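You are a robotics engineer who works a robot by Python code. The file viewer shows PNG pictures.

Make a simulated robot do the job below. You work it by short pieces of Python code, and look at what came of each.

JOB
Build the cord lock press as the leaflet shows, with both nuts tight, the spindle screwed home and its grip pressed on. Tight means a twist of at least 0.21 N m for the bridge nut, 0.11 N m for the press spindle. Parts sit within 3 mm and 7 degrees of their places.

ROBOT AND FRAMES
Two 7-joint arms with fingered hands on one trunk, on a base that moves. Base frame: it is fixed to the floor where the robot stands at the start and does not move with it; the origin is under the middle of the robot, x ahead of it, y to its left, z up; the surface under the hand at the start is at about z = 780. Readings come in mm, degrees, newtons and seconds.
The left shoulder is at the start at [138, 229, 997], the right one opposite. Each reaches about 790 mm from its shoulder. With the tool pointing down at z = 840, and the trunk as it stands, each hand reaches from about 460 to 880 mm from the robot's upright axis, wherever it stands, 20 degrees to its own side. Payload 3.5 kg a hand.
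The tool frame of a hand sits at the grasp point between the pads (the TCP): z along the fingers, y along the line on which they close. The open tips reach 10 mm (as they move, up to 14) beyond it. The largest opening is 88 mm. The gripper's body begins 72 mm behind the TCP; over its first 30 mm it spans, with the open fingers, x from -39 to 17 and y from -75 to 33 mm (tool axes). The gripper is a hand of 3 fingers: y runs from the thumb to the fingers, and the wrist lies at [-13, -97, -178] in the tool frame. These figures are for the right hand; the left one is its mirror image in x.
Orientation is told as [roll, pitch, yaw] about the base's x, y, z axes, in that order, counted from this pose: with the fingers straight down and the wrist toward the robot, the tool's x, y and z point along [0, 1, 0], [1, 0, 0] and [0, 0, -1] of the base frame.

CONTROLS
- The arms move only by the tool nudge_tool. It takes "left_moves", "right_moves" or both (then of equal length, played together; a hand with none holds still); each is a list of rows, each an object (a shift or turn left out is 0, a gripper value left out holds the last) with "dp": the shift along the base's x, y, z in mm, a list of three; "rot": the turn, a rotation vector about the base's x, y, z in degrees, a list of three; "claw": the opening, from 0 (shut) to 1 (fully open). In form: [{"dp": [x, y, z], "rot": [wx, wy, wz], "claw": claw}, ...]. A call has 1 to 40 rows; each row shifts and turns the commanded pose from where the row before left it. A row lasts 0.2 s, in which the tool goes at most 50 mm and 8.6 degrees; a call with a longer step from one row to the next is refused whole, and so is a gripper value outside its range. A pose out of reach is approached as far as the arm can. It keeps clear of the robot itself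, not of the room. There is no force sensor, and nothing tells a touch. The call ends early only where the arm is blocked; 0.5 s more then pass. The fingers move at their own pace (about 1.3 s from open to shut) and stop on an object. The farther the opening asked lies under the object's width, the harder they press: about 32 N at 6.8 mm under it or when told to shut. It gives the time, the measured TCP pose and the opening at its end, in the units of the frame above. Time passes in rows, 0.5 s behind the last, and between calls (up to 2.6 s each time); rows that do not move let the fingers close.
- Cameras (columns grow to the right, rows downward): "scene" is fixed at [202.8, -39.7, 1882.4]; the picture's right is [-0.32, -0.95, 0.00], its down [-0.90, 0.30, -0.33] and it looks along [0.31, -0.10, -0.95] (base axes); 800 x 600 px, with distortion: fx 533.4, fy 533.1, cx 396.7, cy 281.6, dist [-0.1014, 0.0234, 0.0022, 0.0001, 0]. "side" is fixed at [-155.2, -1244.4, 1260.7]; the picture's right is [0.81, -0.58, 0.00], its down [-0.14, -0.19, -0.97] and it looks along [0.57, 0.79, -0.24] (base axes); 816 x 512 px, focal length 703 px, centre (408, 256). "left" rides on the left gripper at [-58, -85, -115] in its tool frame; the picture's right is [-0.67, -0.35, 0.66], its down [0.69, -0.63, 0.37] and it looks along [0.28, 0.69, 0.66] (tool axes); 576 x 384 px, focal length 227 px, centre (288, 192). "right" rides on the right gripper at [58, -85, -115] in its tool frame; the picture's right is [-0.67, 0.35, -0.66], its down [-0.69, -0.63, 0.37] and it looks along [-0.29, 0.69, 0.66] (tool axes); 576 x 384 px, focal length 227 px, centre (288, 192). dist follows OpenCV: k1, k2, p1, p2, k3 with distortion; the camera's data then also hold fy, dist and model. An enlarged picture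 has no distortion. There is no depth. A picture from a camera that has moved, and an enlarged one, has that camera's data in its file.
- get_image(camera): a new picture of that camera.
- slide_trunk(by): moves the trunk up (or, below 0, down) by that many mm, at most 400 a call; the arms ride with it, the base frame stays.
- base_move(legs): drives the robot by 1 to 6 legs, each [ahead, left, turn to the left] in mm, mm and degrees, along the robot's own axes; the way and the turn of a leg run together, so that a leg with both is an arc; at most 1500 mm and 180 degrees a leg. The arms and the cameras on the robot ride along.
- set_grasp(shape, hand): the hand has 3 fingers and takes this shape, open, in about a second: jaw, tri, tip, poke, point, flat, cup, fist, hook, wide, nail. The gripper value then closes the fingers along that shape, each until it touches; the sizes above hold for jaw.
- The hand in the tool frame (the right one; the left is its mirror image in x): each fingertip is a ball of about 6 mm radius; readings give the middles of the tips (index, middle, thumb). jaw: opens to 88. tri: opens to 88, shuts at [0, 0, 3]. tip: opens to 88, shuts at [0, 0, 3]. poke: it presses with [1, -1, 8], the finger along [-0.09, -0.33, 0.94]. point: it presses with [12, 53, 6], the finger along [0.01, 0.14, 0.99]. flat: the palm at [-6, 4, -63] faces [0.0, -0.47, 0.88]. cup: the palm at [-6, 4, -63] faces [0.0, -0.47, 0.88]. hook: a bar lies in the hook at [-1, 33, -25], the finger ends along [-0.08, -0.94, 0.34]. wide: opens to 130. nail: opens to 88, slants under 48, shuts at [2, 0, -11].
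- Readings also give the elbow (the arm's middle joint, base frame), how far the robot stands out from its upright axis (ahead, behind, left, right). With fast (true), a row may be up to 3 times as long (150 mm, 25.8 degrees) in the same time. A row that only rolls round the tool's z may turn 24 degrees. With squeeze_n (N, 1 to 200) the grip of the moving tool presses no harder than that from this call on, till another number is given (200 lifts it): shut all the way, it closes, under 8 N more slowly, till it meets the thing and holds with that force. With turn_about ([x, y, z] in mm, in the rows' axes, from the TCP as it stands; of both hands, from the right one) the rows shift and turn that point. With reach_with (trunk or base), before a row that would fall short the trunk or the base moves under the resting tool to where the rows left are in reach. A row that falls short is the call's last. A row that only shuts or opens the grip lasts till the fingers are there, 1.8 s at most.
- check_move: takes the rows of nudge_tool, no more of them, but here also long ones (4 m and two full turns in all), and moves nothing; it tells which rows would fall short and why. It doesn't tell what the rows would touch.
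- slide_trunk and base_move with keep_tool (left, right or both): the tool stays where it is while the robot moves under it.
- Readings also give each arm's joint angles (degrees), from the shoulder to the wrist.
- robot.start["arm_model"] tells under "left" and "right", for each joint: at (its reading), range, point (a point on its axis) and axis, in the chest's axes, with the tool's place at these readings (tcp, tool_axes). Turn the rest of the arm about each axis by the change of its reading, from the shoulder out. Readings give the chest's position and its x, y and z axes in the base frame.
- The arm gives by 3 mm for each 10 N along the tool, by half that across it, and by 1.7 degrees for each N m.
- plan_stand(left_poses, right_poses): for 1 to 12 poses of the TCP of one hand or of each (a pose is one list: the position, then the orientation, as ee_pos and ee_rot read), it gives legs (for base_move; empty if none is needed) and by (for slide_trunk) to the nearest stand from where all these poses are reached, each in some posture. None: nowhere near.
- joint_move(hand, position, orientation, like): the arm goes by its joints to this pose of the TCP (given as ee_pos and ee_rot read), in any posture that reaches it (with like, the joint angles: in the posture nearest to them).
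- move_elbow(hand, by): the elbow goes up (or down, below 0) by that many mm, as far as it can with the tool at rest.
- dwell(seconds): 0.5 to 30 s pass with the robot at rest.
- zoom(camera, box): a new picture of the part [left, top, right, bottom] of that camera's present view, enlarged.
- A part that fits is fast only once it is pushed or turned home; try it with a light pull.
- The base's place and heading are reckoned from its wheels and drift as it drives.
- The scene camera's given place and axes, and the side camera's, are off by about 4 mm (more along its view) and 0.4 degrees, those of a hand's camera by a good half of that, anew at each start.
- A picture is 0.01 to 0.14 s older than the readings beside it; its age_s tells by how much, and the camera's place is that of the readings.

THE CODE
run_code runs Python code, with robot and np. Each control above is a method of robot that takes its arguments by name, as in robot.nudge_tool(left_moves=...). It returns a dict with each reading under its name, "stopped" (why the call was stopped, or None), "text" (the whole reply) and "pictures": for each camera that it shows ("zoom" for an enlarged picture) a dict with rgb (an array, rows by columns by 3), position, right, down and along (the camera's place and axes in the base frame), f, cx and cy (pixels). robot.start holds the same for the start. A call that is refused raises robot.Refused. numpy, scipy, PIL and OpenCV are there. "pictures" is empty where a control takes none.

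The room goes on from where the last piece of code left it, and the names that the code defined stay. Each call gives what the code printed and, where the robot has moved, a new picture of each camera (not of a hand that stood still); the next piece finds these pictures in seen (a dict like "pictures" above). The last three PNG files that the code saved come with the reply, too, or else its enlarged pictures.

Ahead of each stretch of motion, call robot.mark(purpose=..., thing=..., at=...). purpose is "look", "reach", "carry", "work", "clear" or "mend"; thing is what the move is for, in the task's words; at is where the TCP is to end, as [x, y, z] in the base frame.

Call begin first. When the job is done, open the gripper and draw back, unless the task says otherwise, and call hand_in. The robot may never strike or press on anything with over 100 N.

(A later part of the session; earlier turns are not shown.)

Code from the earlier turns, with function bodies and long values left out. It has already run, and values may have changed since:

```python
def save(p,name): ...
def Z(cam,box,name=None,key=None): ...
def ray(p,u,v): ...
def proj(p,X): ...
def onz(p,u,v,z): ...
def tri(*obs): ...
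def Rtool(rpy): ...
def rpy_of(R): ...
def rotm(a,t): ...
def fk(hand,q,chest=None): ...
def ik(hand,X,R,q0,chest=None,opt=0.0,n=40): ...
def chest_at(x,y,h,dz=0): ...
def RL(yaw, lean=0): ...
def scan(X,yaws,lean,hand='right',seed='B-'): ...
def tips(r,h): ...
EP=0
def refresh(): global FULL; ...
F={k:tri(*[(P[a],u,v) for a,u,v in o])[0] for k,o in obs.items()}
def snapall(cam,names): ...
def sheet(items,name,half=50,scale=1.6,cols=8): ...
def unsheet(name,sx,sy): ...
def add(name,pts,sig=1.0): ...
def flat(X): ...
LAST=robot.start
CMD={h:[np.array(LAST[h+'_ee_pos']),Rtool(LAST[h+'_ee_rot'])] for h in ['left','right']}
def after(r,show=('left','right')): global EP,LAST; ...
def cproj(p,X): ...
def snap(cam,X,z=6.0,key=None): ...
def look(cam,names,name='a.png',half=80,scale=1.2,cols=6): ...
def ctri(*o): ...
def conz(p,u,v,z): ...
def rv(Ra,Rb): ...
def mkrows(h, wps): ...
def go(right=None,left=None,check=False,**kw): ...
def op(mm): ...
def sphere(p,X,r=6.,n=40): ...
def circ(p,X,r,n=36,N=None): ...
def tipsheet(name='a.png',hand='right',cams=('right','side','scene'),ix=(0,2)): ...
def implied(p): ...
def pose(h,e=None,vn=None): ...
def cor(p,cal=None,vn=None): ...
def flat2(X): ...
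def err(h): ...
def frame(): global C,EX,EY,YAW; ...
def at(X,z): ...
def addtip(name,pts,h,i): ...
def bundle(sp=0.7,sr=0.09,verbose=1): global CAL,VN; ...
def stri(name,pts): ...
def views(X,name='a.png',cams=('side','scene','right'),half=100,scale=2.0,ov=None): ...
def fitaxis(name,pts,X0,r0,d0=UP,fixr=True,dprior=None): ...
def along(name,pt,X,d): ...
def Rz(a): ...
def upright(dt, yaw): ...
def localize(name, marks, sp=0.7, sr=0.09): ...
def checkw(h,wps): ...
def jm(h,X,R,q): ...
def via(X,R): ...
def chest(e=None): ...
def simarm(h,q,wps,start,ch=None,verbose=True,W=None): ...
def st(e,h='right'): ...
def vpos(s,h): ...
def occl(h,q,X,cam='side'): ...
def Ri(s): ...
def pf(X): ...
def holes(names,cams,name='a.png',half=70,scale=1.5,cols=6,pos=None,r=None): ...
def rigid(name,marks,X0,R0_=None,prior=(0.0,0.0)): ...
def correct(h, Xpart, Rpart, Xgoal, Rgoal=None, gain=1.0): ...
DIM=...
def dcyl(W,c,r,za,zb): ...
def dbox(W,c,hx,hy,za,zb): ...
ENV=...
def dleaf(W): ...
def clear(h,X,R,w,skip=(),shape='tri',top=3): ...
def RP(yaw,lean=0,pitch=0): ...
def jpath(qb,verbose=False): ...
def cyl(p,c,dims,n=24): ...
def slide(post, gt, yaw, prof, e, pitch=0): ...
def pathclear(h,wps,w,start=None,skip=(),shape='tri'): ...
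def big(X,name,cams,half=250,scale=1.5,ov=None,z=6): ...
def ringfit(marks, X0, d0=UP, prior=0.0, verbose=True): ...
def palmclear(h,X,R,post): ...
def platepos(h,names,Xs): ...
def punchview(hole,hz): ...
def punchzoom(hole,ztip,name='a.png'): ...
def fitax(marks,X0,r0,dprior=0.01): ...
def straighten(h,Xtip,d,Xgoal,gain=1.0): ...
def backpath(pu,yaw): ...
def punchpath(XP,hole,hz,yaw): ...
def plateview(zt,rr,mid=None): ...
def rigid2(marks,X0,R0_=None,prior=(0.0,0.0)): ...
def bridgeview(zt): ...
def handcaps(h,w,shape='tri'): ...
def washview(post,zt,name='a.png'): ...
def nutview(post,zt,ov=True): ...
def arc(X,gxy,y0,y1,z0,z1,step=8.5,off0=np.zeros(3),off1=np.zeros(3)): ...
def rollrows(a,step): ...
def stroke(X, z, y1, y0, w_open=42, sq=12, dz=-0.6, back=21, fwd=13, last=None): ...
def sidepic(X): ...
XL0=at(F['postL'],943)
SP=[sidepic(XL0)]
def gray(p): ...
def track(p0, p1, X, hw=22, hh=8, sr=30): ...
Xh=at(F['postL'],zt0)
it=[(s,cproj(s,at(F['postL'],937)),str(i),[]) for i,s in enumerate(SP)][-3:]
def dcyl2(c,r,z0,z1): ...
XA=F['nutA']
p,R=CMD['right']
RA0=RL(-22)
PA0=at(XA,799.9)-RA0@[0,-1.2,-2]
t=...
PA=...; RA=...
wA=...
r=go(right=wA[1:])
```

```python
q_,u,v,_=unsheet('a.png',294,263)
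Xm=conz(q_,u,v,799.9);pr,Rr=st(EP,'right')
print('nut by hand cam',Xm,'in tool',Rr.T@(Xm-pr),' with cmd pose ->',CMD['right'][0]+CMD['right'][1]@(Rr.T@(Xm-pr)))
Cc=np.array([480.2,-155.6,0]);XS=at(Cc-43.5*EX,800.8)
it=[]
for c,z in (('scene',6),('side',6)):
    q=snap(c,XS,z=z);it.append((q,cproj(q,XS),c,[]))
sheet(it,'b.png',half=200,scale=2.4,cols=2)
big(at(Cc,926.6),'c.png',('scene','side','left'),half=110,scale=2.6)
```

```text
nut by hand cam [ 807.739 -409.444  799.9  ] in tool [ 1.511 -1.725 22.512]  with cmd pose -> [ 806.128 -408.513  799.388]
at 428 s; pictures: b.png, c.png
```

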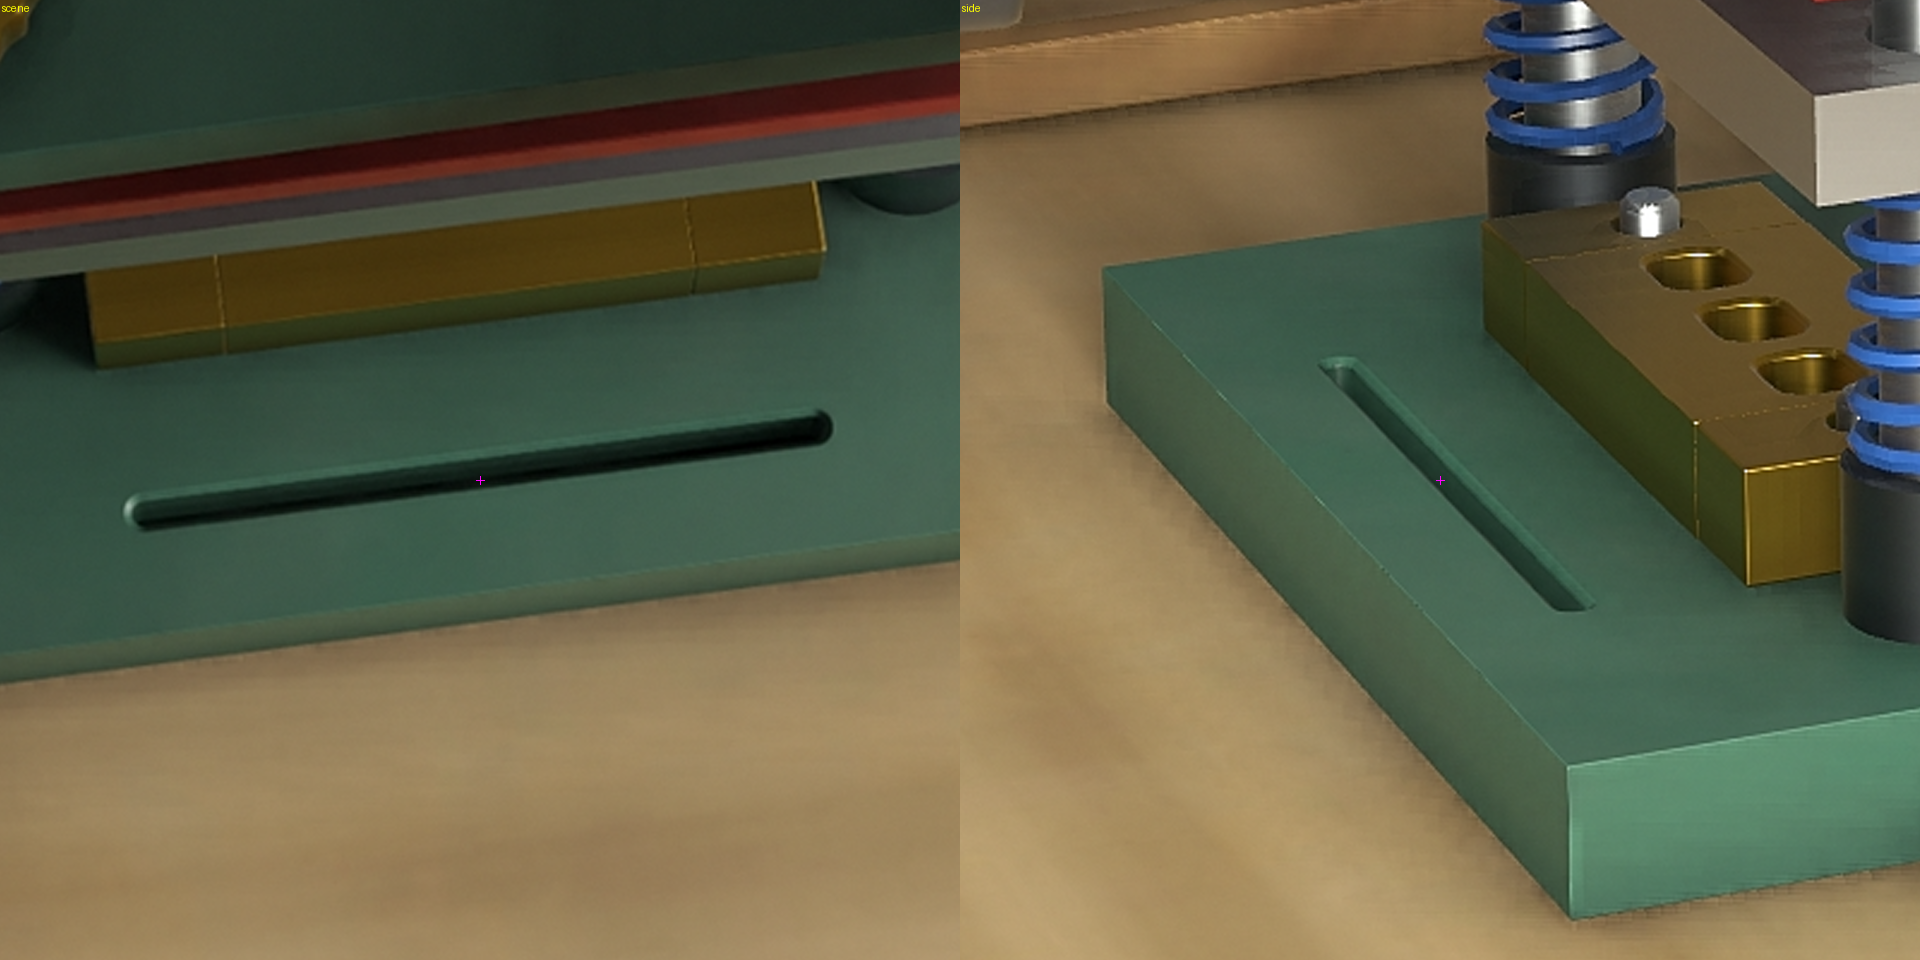

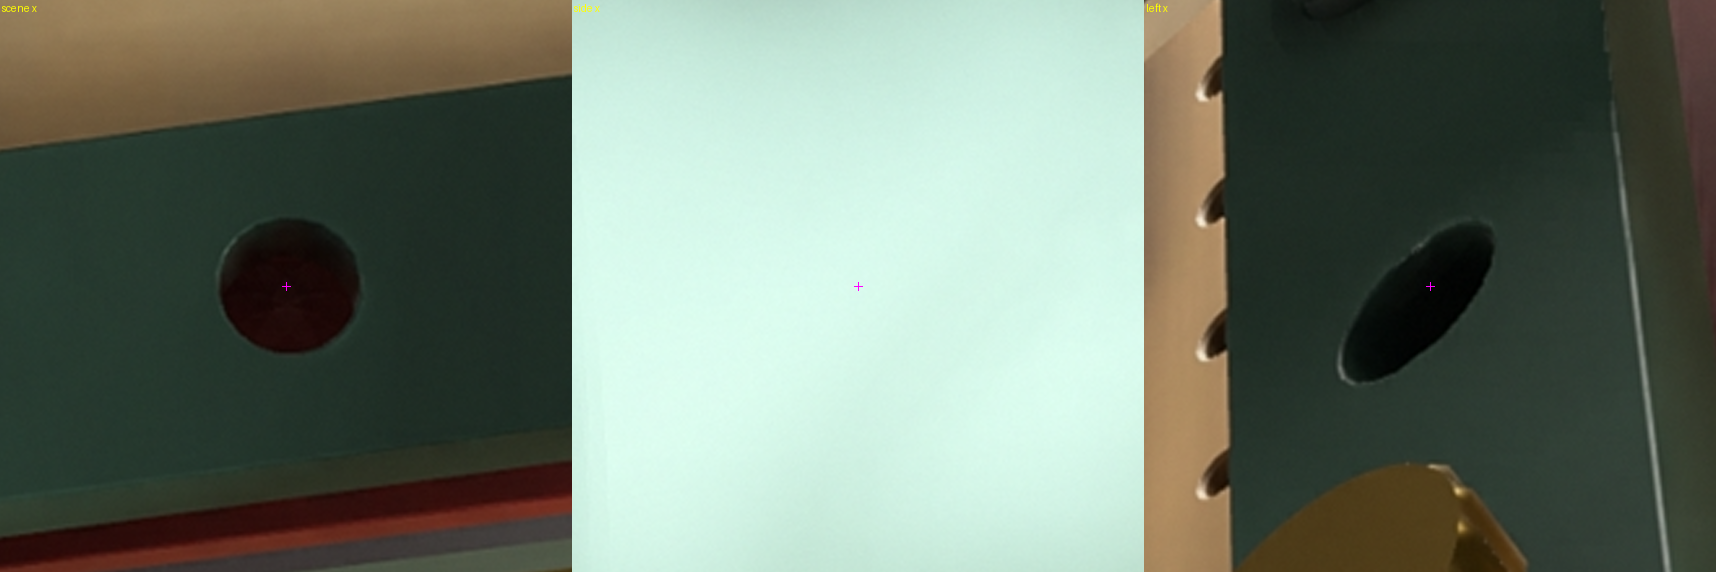

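```python
def sz(name,a,b,z):
    q,u,v,_=unsheet(name,a,b);return conz(q,u,v,z)
sl=[sz('b.png',*a,800.8) for a in [(124,513),(833,426),(480,450),(484,487),(1330,359),(1585,610)]]
for s in sl: print(pf(s))
F['hC']=sz('c.png',290,285,926.6);print('hole',F['hC'],pf(F['hC']),'dia',np.linalg.norm(sz('c.png',218,285,926.6)-sz('c.png',362,285,926.6)))
SLOT0=sl
PA2=at(PA+RA@[1.1,-0.4,0],797.7)
robot.mark(purpose='reach',thing='bridge nut',at=[float(a) for a in PA2])
r=go(right=[(PA2+[0,0,6],RA,None,10),(PA2,RA,None,4),(PA2,RA,None,4),(PA2,RA,0.0,4)],squeeze_n=10)
big(XA,'a.png',('right','side'),half=150,scale=2.5,ov=lambda q:cyl(q,XA,DIM['nut']))
```

```text
[-41.7  51.6 800.8]
[-42.1 -51.6 800.8]
[-39.1  -0.5 800.8]
[-44.5  -0.4 800.8]
[-42.7  50.3 800.8]
[-41.3 -52.  800.8]
hole [ 480.223 -156.086  926.6  ] [  0.1  -0.4 926.6] dia 17.320924855139285
EP 149 t 430.1 stopped None
right [ 807.1 -411.5  798.3] [  0.1   0.2 -22.4] err [-0.1  -2.11  0.6 ] [ 0.17  0.15 -0.4 ] w 23.3 
   tips [[8.3, 16.3, 3.8], [-7.9, 15.4, 3.2], [0.3, -19.6, 2.3]] q [99.7, 51.2, -63.2, 29.7, 86.7, -67.8, 45.3]
at 430 s; pictures: scene, right, side, a.png
```

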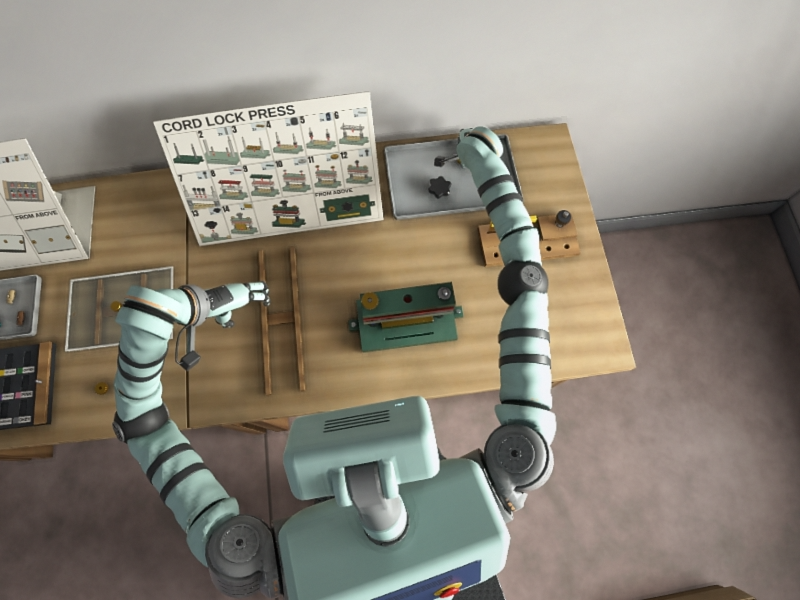

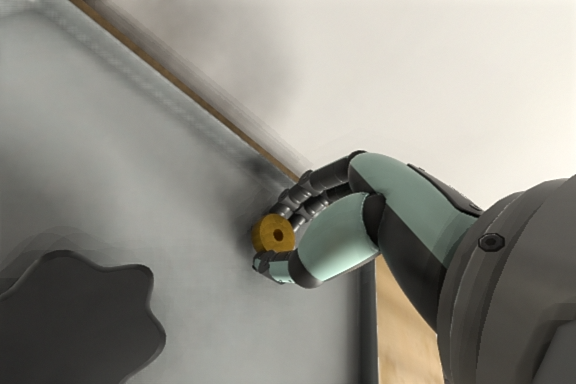

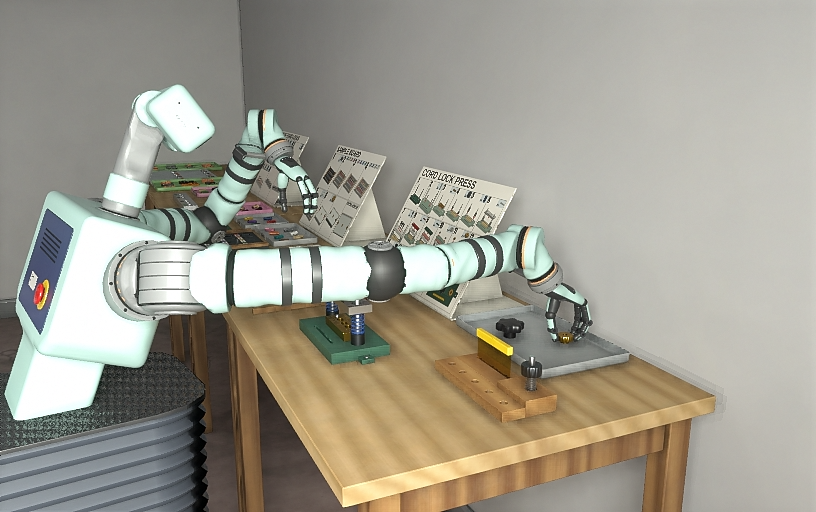

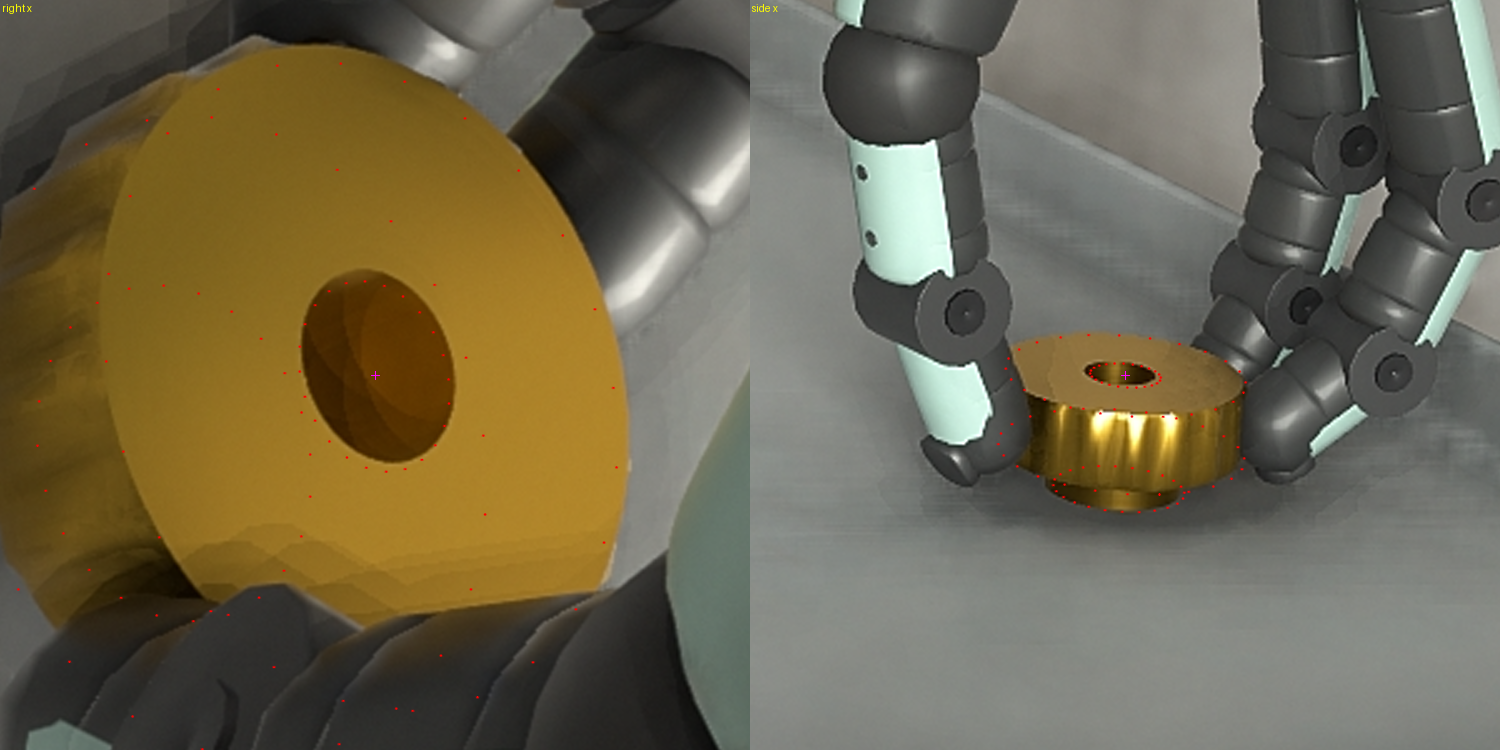

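```python
q_,u,v,_=unsheet('a.png',378,366);pr,Rr=st(EP,'right')
O,D=ray(cor(q_),u,v);cp,cR=pose('right',EP)
Ot=cR.T@(O-cp);Dt=cR.T@D
for zz in (-1.5,-2,-2.5): print(Ot+Dt*(zz-Ot[2])/Dt[2])
del ENV['nutA']
XR=F['postR'];G=np.array([0.2,-1.5,-2.1])
def hov(y,ztop): return at(XR,ztop)-RL(y)@G
p,R=CMD['right']
y0=90
wB=[(p+[0,0,25],R,None,13),((720,-370,910),RL(-5),None,45),((560,-275,990),RL(50),None,45),(hov(y0,975),RL(y0),None,30),(hov(y0,962),RL(y0),None,7)]
o=simarm('right',LAST['right_joint angles'],wB+[(hov(y,950),RL(y)) for y in (105,115,90,60,30,0,-30,-40,-48)],st(EP,'right'))
pathclear('right',wB,23)
```

```text
[ 0.919 -0.981 -1.5  ]
[ 1.174 -1.353 -2.   ]
[ 1.43  -1.725 -2.5  ]
[ 807. -409.  823.] [102.  51. -63.  29.  88. -71.  45.] e0 m27 [ 425. -353.  985.] 985
[ 720. -370.  910.] [100.  75. -58.  73. 101. -84.  52.] e0 m63 [ 353. -451. 1021.] 988
[ 560. -275.  990.] [ 98.  91. -45.  99. 142. -93.  16.] e0 m22 [ 284. -493. 1049.] 1022
[ 467. -223.  973.] [  93.   91.  -39.  110.  164. -100.   -8.] e1 m0 [ 282. -496. 1040.] 1040
[ 467. -223.  960.] [ 91.  91. -39. 111. 163. -97. -10.] e0 m1 [ 279. -498. 1037.] 1037
[ 466. -223.  948.] [  89.   86.  -38.  107.  164. -108.  -17.] e26 m0 [ 303. -488. 1020.] 1020
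[ 466. -223.  948.] [  92.   82.  -40.  104.  164. -117.  -20.] e58 m0 [ 317. -479. 1019.] 1017
[ 467. -223.  948.] [ 84.  90. -33. 112. 160. -98.  -9.] e0 m4 [ 282. -500. 1022.] 1016
[ 467. -223.  948.] [ 83. 100. -33. 123. 143. -80.  14.] e0 m21 [ 238. -512. 1048.] 1025
[ 468. -224.  948.] [ 89. 102. -36. 132. 125. -82.  56.] e0 m12 [ 230. -511. 1060.] 1051
[ 468. -225.  948.] [ 102.   94.  -44.  137.  122. -108.  106.] e0 m7 [ 268. -496. 1063.] 1060
[ 468. -225.  948.] [ 122.   85.  -65.  136.  137. -135.  155.] e0 m8 [ 308. -463. 1093.] 1064
[ 468. -225.  948.] [ 130.   83.  -74.  134.  143. -140.  169.] e0 m3 [ 315. -450. 1109.] 1098
[ 467. -226.  948.] [ 141.   81.  -88.  133.  144. -137.  172.] e11 m0 [ 311. -436. 1136.] 1120
   [ 807. -409.  823.] (9.2, 'floor', np.float64(0.25))
   [ 720. -370.  910.] (32.1, 'floor', np.float64(0.05))
   [ 560. -275.  990.] (89.6, 'knob', np.float64(0.03))
   [ 467. -223.  973.] (21.0, 'postR', np.float64(1.0))
   [ 467. -223.  960.] (10.2, 'postR', np.float64(1.0))
at 430 s; pictures: none, as the robot has not moved
```

```python
G=np.array([1.0,-1.3,-2.0])
def ck(h,wps):
    p,R=CMD[h];rows=[]
    for w in wps:
        X=p if w[0] is None else np.array(w[0],float);R2=R if w[1] is None else w[1]
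        rows.append({'dp':[float(x) for x in X-p],'rot':[float(x) for x in rv(R,R2)]});p,R=X,R2
    t=robot.check_move(**{h+'_moves':rows})['text'].split('\n'+h+' fing')[0];return t
for y0 in (88,94,100):
    wB=[(p+[0,0,25],R,None,13),((720,-370,910),RL(-5),None,45),((560,-275,990),RL(50),None,45),(hov(y0,975),RL(y0),None,30),(hov(y0,962),RL(y0),None,7)]
    print(y0,ck('right',wB+[(hov(y0,950),RL(y0)),(hov(30,950),RL(30)),(hov(-36,950),RL(-36)),(hov(30,950),RL(30)),(hov(y0,947),RL(y0))])[:500])
```

```text
88 every row is in reach
94 every row is in reach
100 right hand would fall short: row 4, 5, 6 (row 4: joint 5 at its end (1 is at the shoulder); short by 18.0 mm and 8.0 degrees; another posture of the arm reaches the last pose; with reach_with the robot looks for a place from which the rows are in reach)
at 430 s; pictures: scene, side
```

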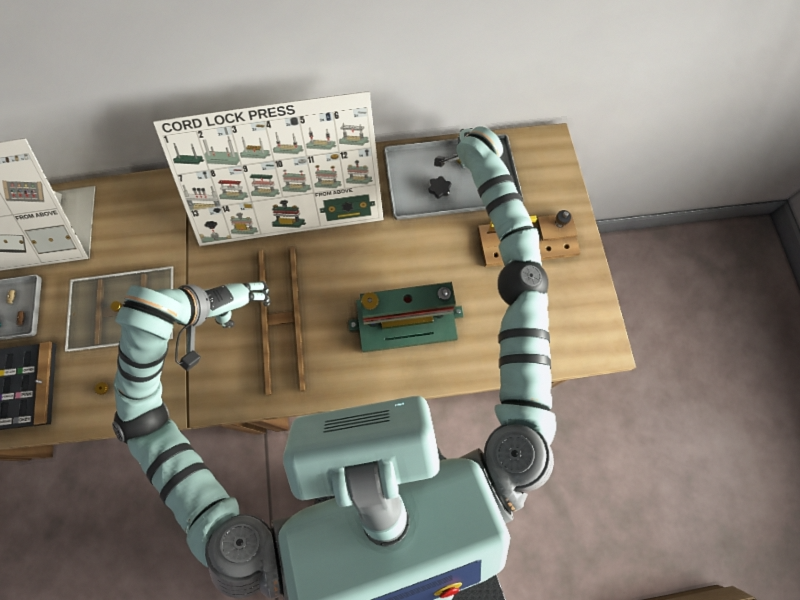

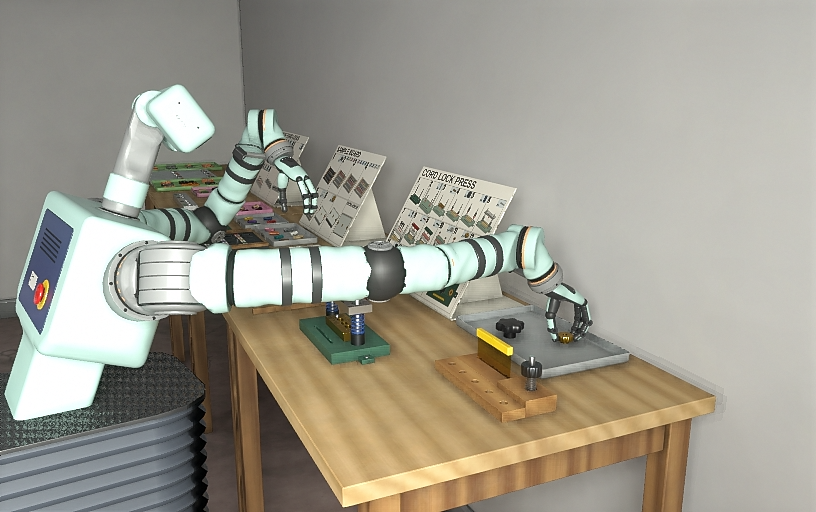

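```python
y0=88
wB=[(p+[0,0,25],R,None,13),((720,-370,910),RL(-5),None,45),((560,-275,990),RL(50),None,45),(hov(y0,975),RL(y0),None,30),(hov(y0,962),RL(y0),None,6.6),(hov(y0,962),RL(y0),None,7)]
robot.mark(purpose='carry',thing='bridge nut',at=[float(a) for a in hov(y0,951)])
r=go(right=wB)
nutview('postR',962)
```

```text
EP 150 t 434.4 stopped None
right [ 466.4 -224.6  959.7] [ 0.4 -0.2 87.9] err [-1.15 -1.56 -0.3 ] [ 0.21  0.39 -0.1 ] w 21.0 
   tips [[8.3, 16.3, 3.8], [-7.1, 14.8, 4.0], [-0.3, -20.1, 3.9]] q [90.1, 92.5, -39.1, 112.3, 161.6, -95.4, -9.0]
at 434 s; pictures: scene, right, side, a.png, b.png
```

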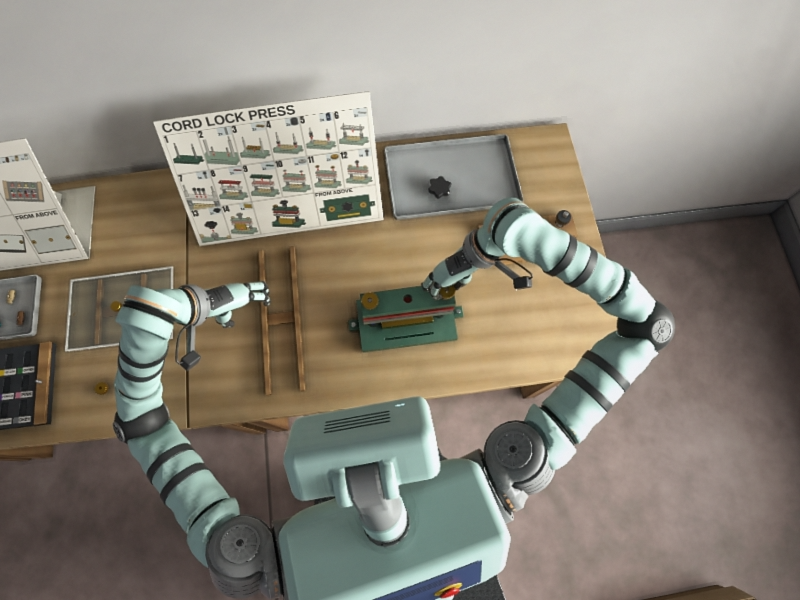

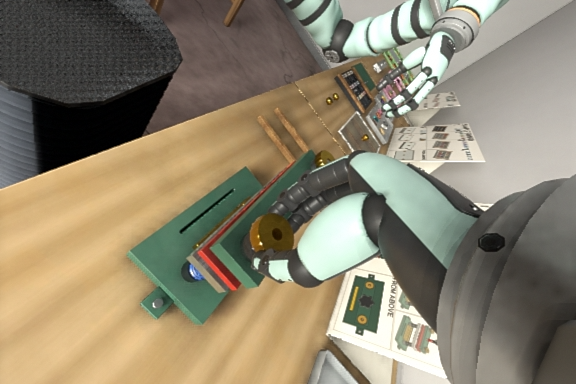

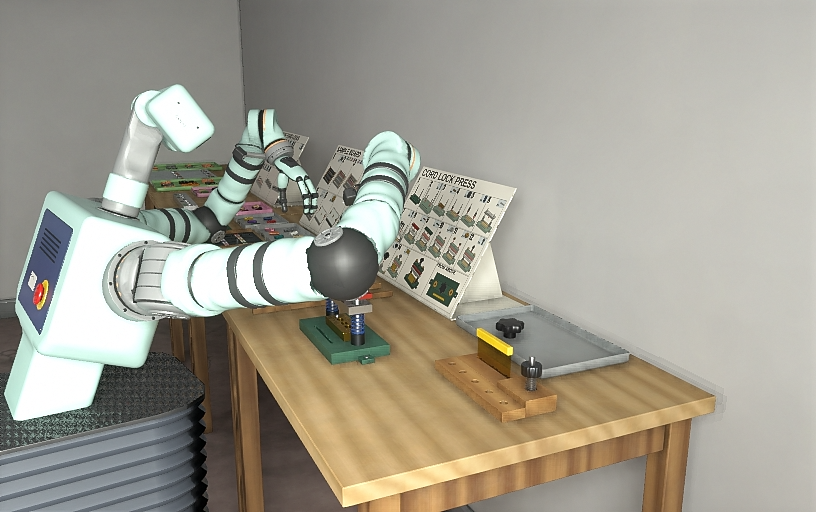

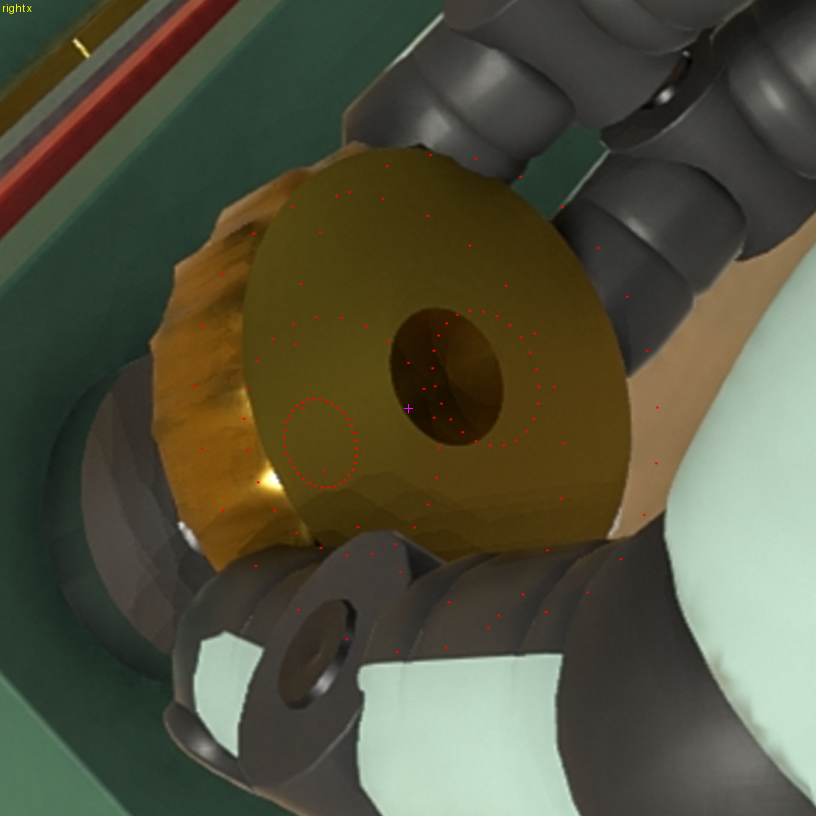

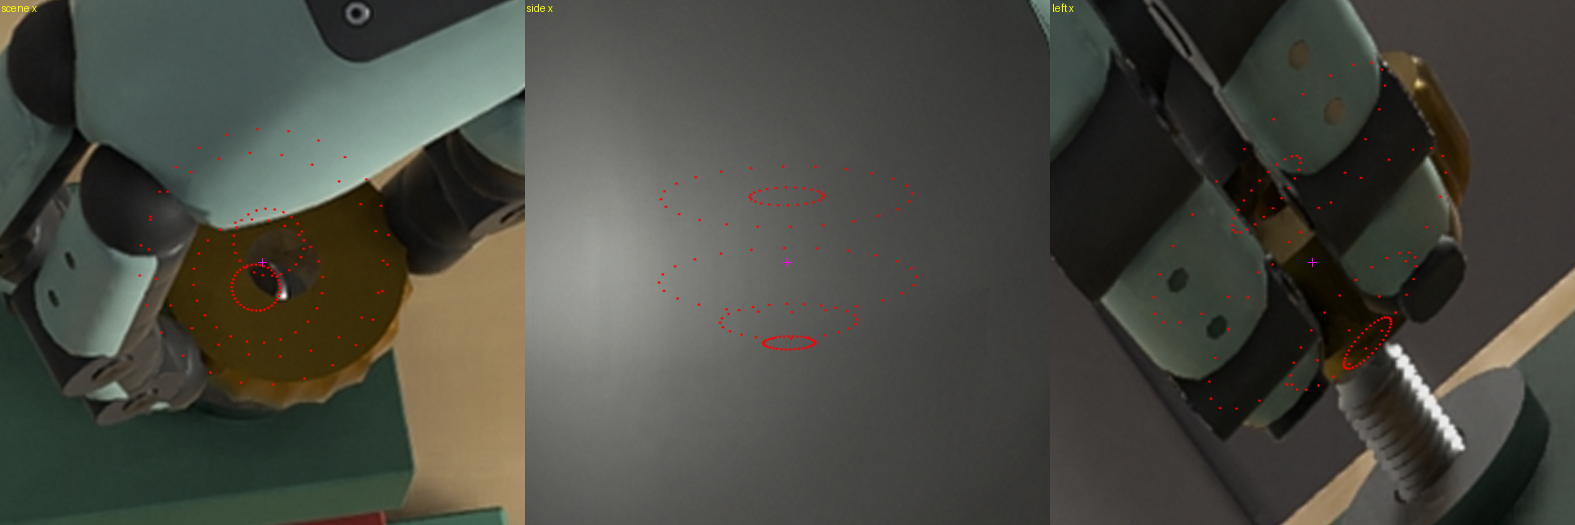

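```python
mr=[('a.png',446,376,0,0)]+[('a.png',a,b,0,14.6) for a,b in [(243,340),(275,212),(390,148),(500,180),(585,265),(631,430),(262,440),(305,528),(618,525)]]
Xr,dr=ringfit(mr,at(XR,962),prior=0.3)
cp,cR=pose('right',EP);print('in tool',cR.T@(Xr-cp),cR.T@dr)
ms=[('b.png',284,263,0,0)]+[('b.png',a,b,0,14.6) for a,b in [(407,262),(385,330),(290,380),(215,358),(172,310),(385,205)]]
Xs,ds=ringfit(ms,at(XR,962),prior=3)
print('scene only, z 962:',sz('b.png',284,263,962)-XR, sz('b.png',284,263,961)-XR)
# landmarks for the right camera
it=[]
marks={'brFR':at(C-22*EX-90*EY,926.6),'cFR':F['cFR'],'cBR':F['cBR'],'wR':at(XR,931.6),'scrR':F['scrR'],'cFL':F['cFL']}
for k,X in marks.items():
    q=snap('right',X,z=4)
    if q is not None: it.append((q,cproj(q,X),k,[circ(q,X,12)] if k=='wR' else []))
sheet(it,'c.png',half=120,scale=2.4,cols=3)
big(at(XR,955),'d.png',('scene','left'),half=110,scale=4)
```

```text
X [ 462.17 -228.81  965.61] d [-0.032  0.016  0.999] tilt 2.0 res [ 0.13  0.05 -0.07  0.08 -0.09 -0.02  0.14 -0.1  -0.12  0.1   0.09]
in tool [ 4.112 -4.341 -5.892] [ 0.039  0.018 -0.999]
X [ 458.71 -221.75  978.2 ] d [ 0.017 -0.     1.   ] tilt 1.0 res [-0.09  0.07  0.16 -0.11  0.04 -0.    0.05 -0.14]
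scene only, z 962: [-3.107 -0.837 17.613] [-2.824 -1.04  16.613]
at 434 s; pictures: c.png, d.png
```

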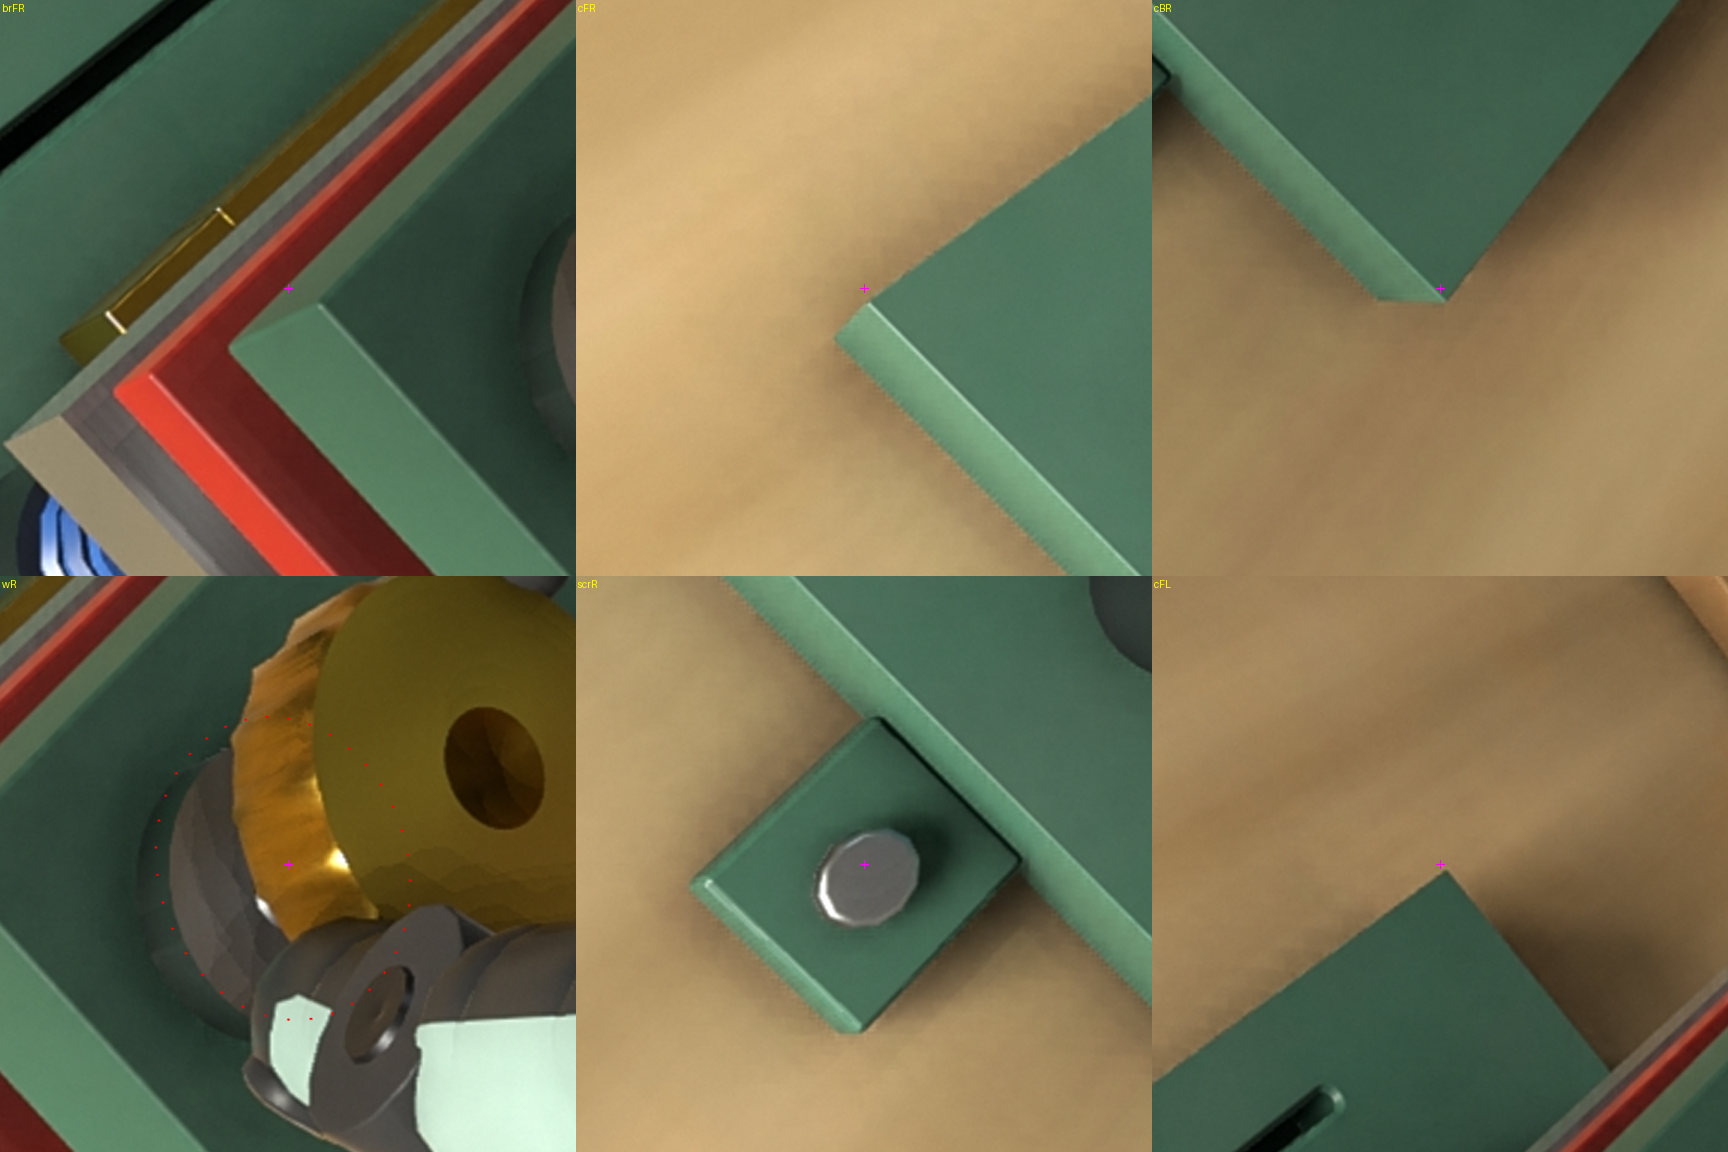

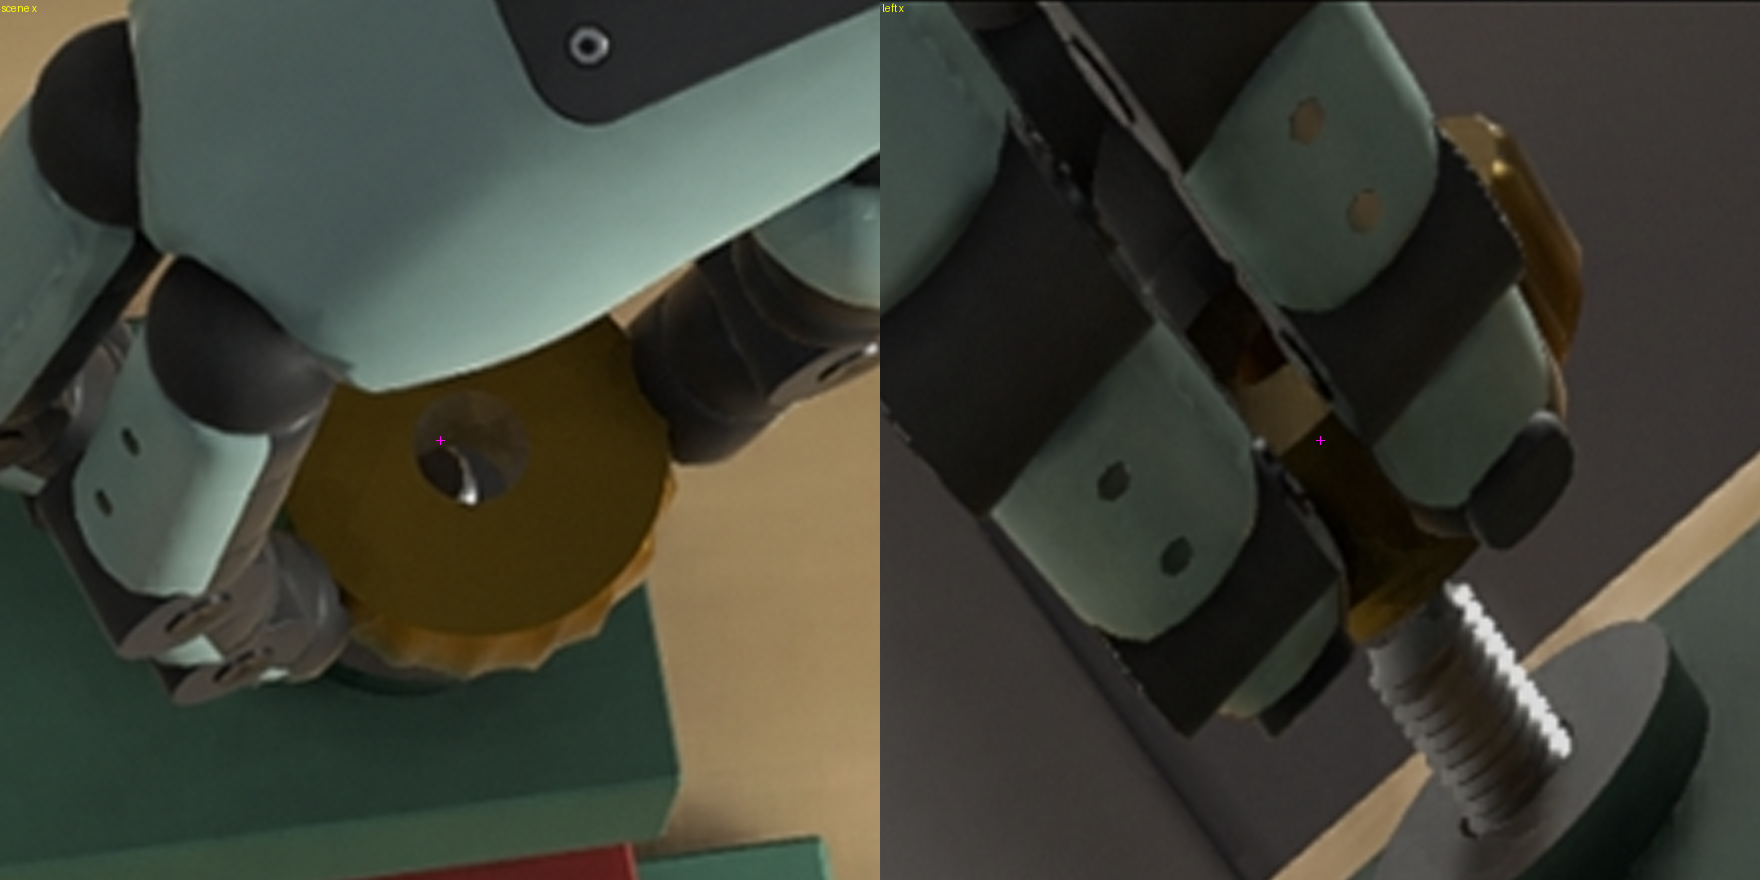

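```python
localize('c.png',[(871,301,'cFR'),(1446,301,'cBR'),(1446,870,'cFL')],sp=1.5,sr=0.2)
Xw,_=ringfit([('c.png',a,b,0,12) for a,b in [(171,880),(185,800),(220,752),(195,960),(245,1012)]]+[('c.png',a,b,-5,12) for a,b in [(139,880),(160,805),(170,985),(230,1034)]],at(XR,931.6),prior=30)
mr=[('a.png',446,376,0,0)]+[('a.png',a,b,0,15) for a,b in [(243,340),(275,212),(390,148),(500,180),(585,265),(631,430),(262,440),(305,528),(618,525)]]
ms=[('d.png',473,446,0,0)]+[('d.png',a,b,0,15) for a,b in [(669,440),(625,560),(480,634),(355,600),(290,510),(630,340)]]
Xn,dn=ringfit(mr+ms,at(XR,962),prior=0.3)
print('top',Xn-XR,'collar',Xn-15*dn-XR)
cp,cR=pose('right',EP);print('in tool',cR.T@(Xn-cp),cR.T@dn, 'cmd tool',CMD['right'][1].T@(Xn-CMD['right'][0]))
```

```text
loc ('right', 150) [-1.2   0.82 -0.37 -0.03  0.04  0.02] [-0.2 -0.2  0.3 -0.1 -0.2  0.3]
X [ 467.49 -222.99  929.95] d [-0.001 -0.001  1.   ] tilt 0.1 res [ 0.05  0.01  0.17  0.1  -0.02 -0.1  -0.19  0.03 -0.02]
X [ 463.31 -225.1   961.16] d [-0.026 -0.004  1.   ] tilt 1.5 res [ 0.26  0.24  0.13  0.46  0.15 -0.01  0.06 -0.16 -0.07  0.04  0.07 -0.09  0.22  0.06 -0.65 -0.34  0.12 -0.21  0.11]
top [-3.194 -0.801 16.774] collar [-2.8   -0.74   1.779]
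in tool [ 1.85  -1.384 -1.822] [ 0.034 -0.002 -0.999] cmd tool [ 4.164 -2.212 -1.16 ]
at 434 s; pictures: none, as the robot has not moved
```

```python
p,R=CMD['right'];p2=p+[2.9,0.8,-0.3]
r=go(right=[(p2,R,None,1.6),(p2,R,None,2)])
big(at(XR,955),'d.png',('scene','left'),half=110,scale=4,ov=lambda q:cyl(q,at(XR,961),[(0,15),(0,4.3)]) if q['cam']=='scene' else [])
```

```text
EP 151 t 435.0 stopped None
right [ 467.9 -223.8  960.2] [ 0.4 -0.2 87.9] err [-2.55 -1.56  0.5 ] [ 0.21  0.39 -0.1 ] w 21.0 
   tips [[8.3, 16.3, 3.8], [-7.2, 15.3, 3.1], [-0.3, -20.1, 3.9]] q [90.5, 91.8, -39.3, 111.6, 161.4, -95.9, -8.6]
at 435 s; pictures: scene, right, side, d.png
```

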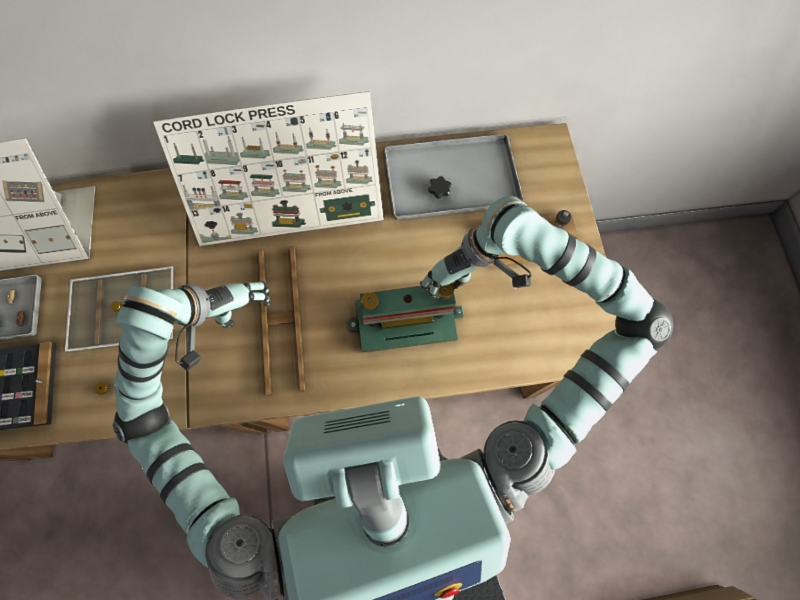

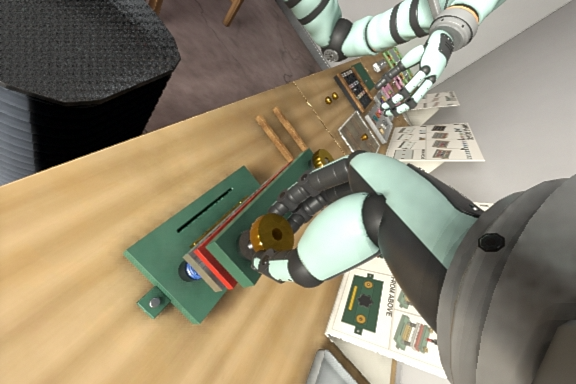

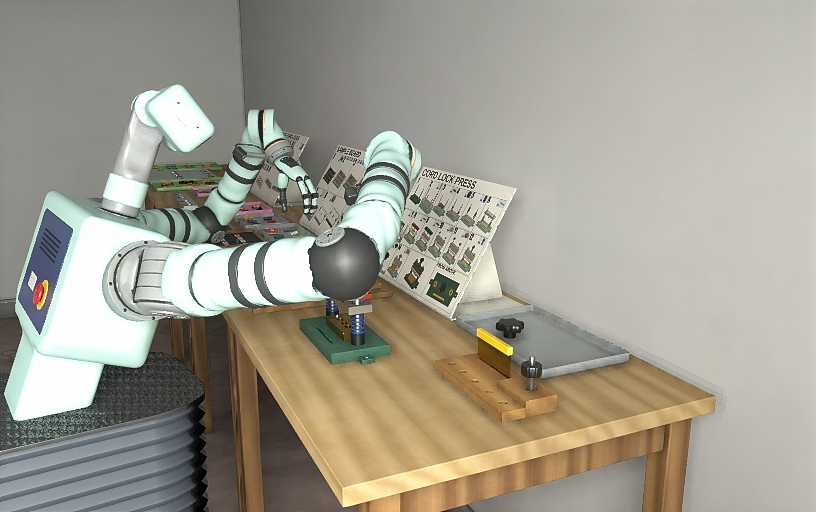

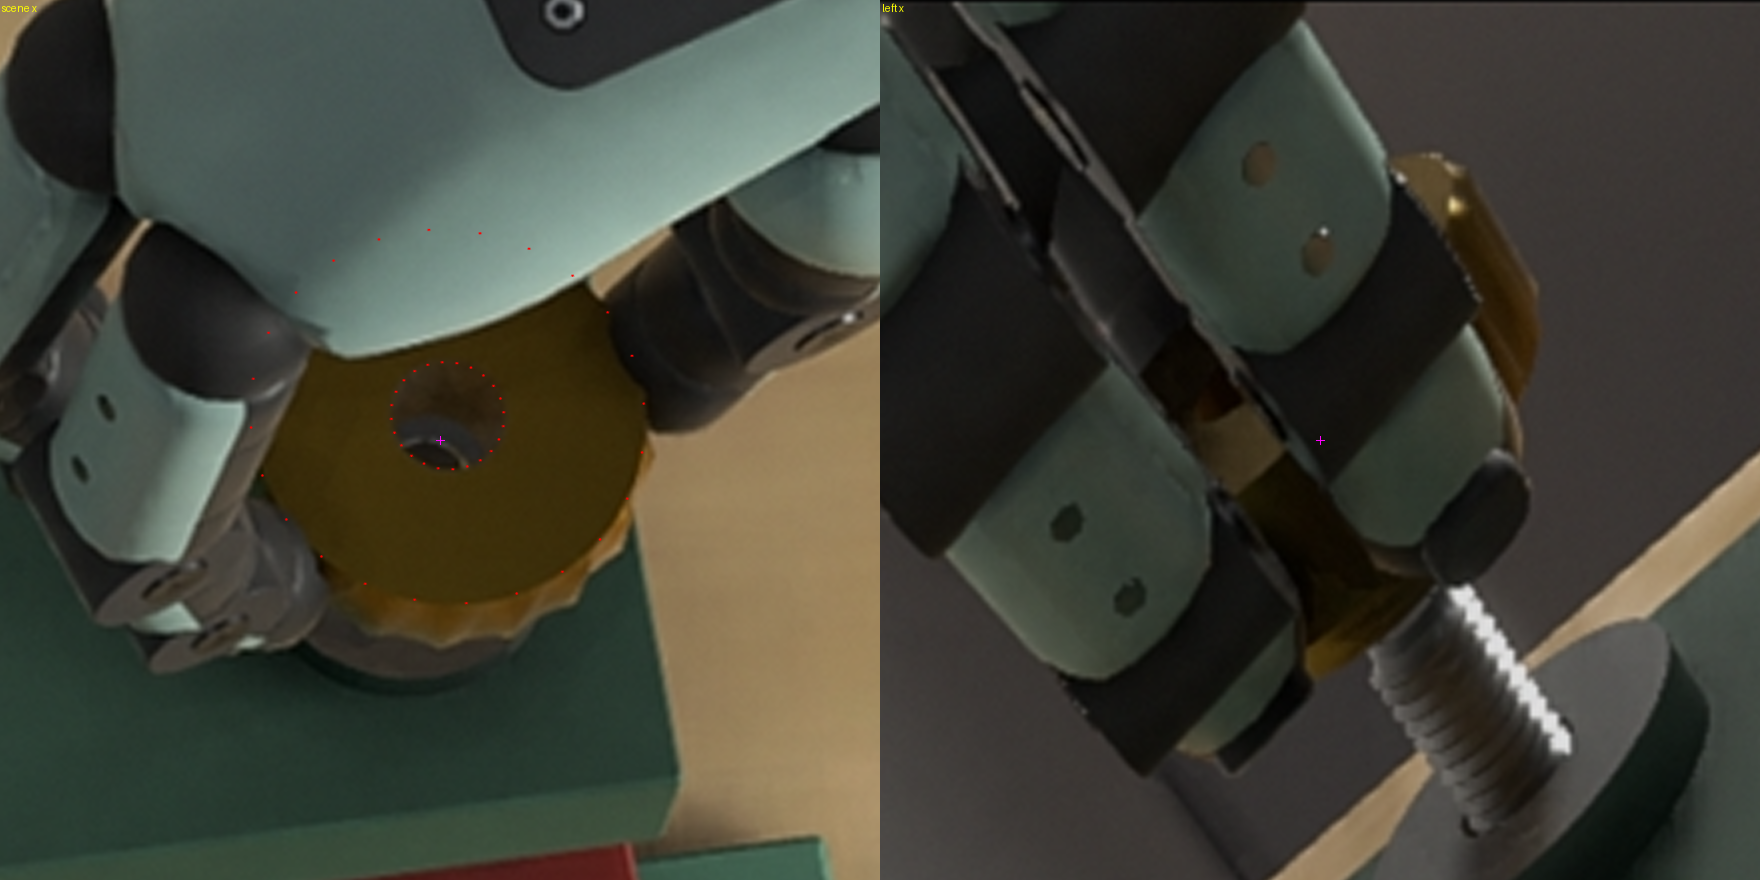

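```python
p,R=CMD['right'];p2=at(p+[-0.2,0,0],948.4)
r=go(right=[(p2,R,None,2.0),(p2,R,None,2)])
big(at(XR,945),'d.png',('scene','left','right'),half=110,scale=2.8,ov=lambda q:cyl(q,at(XR,951.2),[(0,15),(0,4.3)]) if q['cam']!='left' else [],z={'right':4})
```

```text
EP 152 t 436.5 stopped None
right [ 469.1 -223.7  948.7] [ 0.4 -0.2 87.8] err [-1.15 -1.46  0.3 ] [ 0.21  0.39 -0.2 ] w 20.9 
   tips [[8.3, 16.3, 3.8], [-7.2, 15.3, 3.1], [-0.3, -20.1, 3.9]] q [88.5, 92.2, -39.1, 112.8, 160.0, -93.9, -10.2]
at 437 s; pictures: scene, right, side, d.png
```

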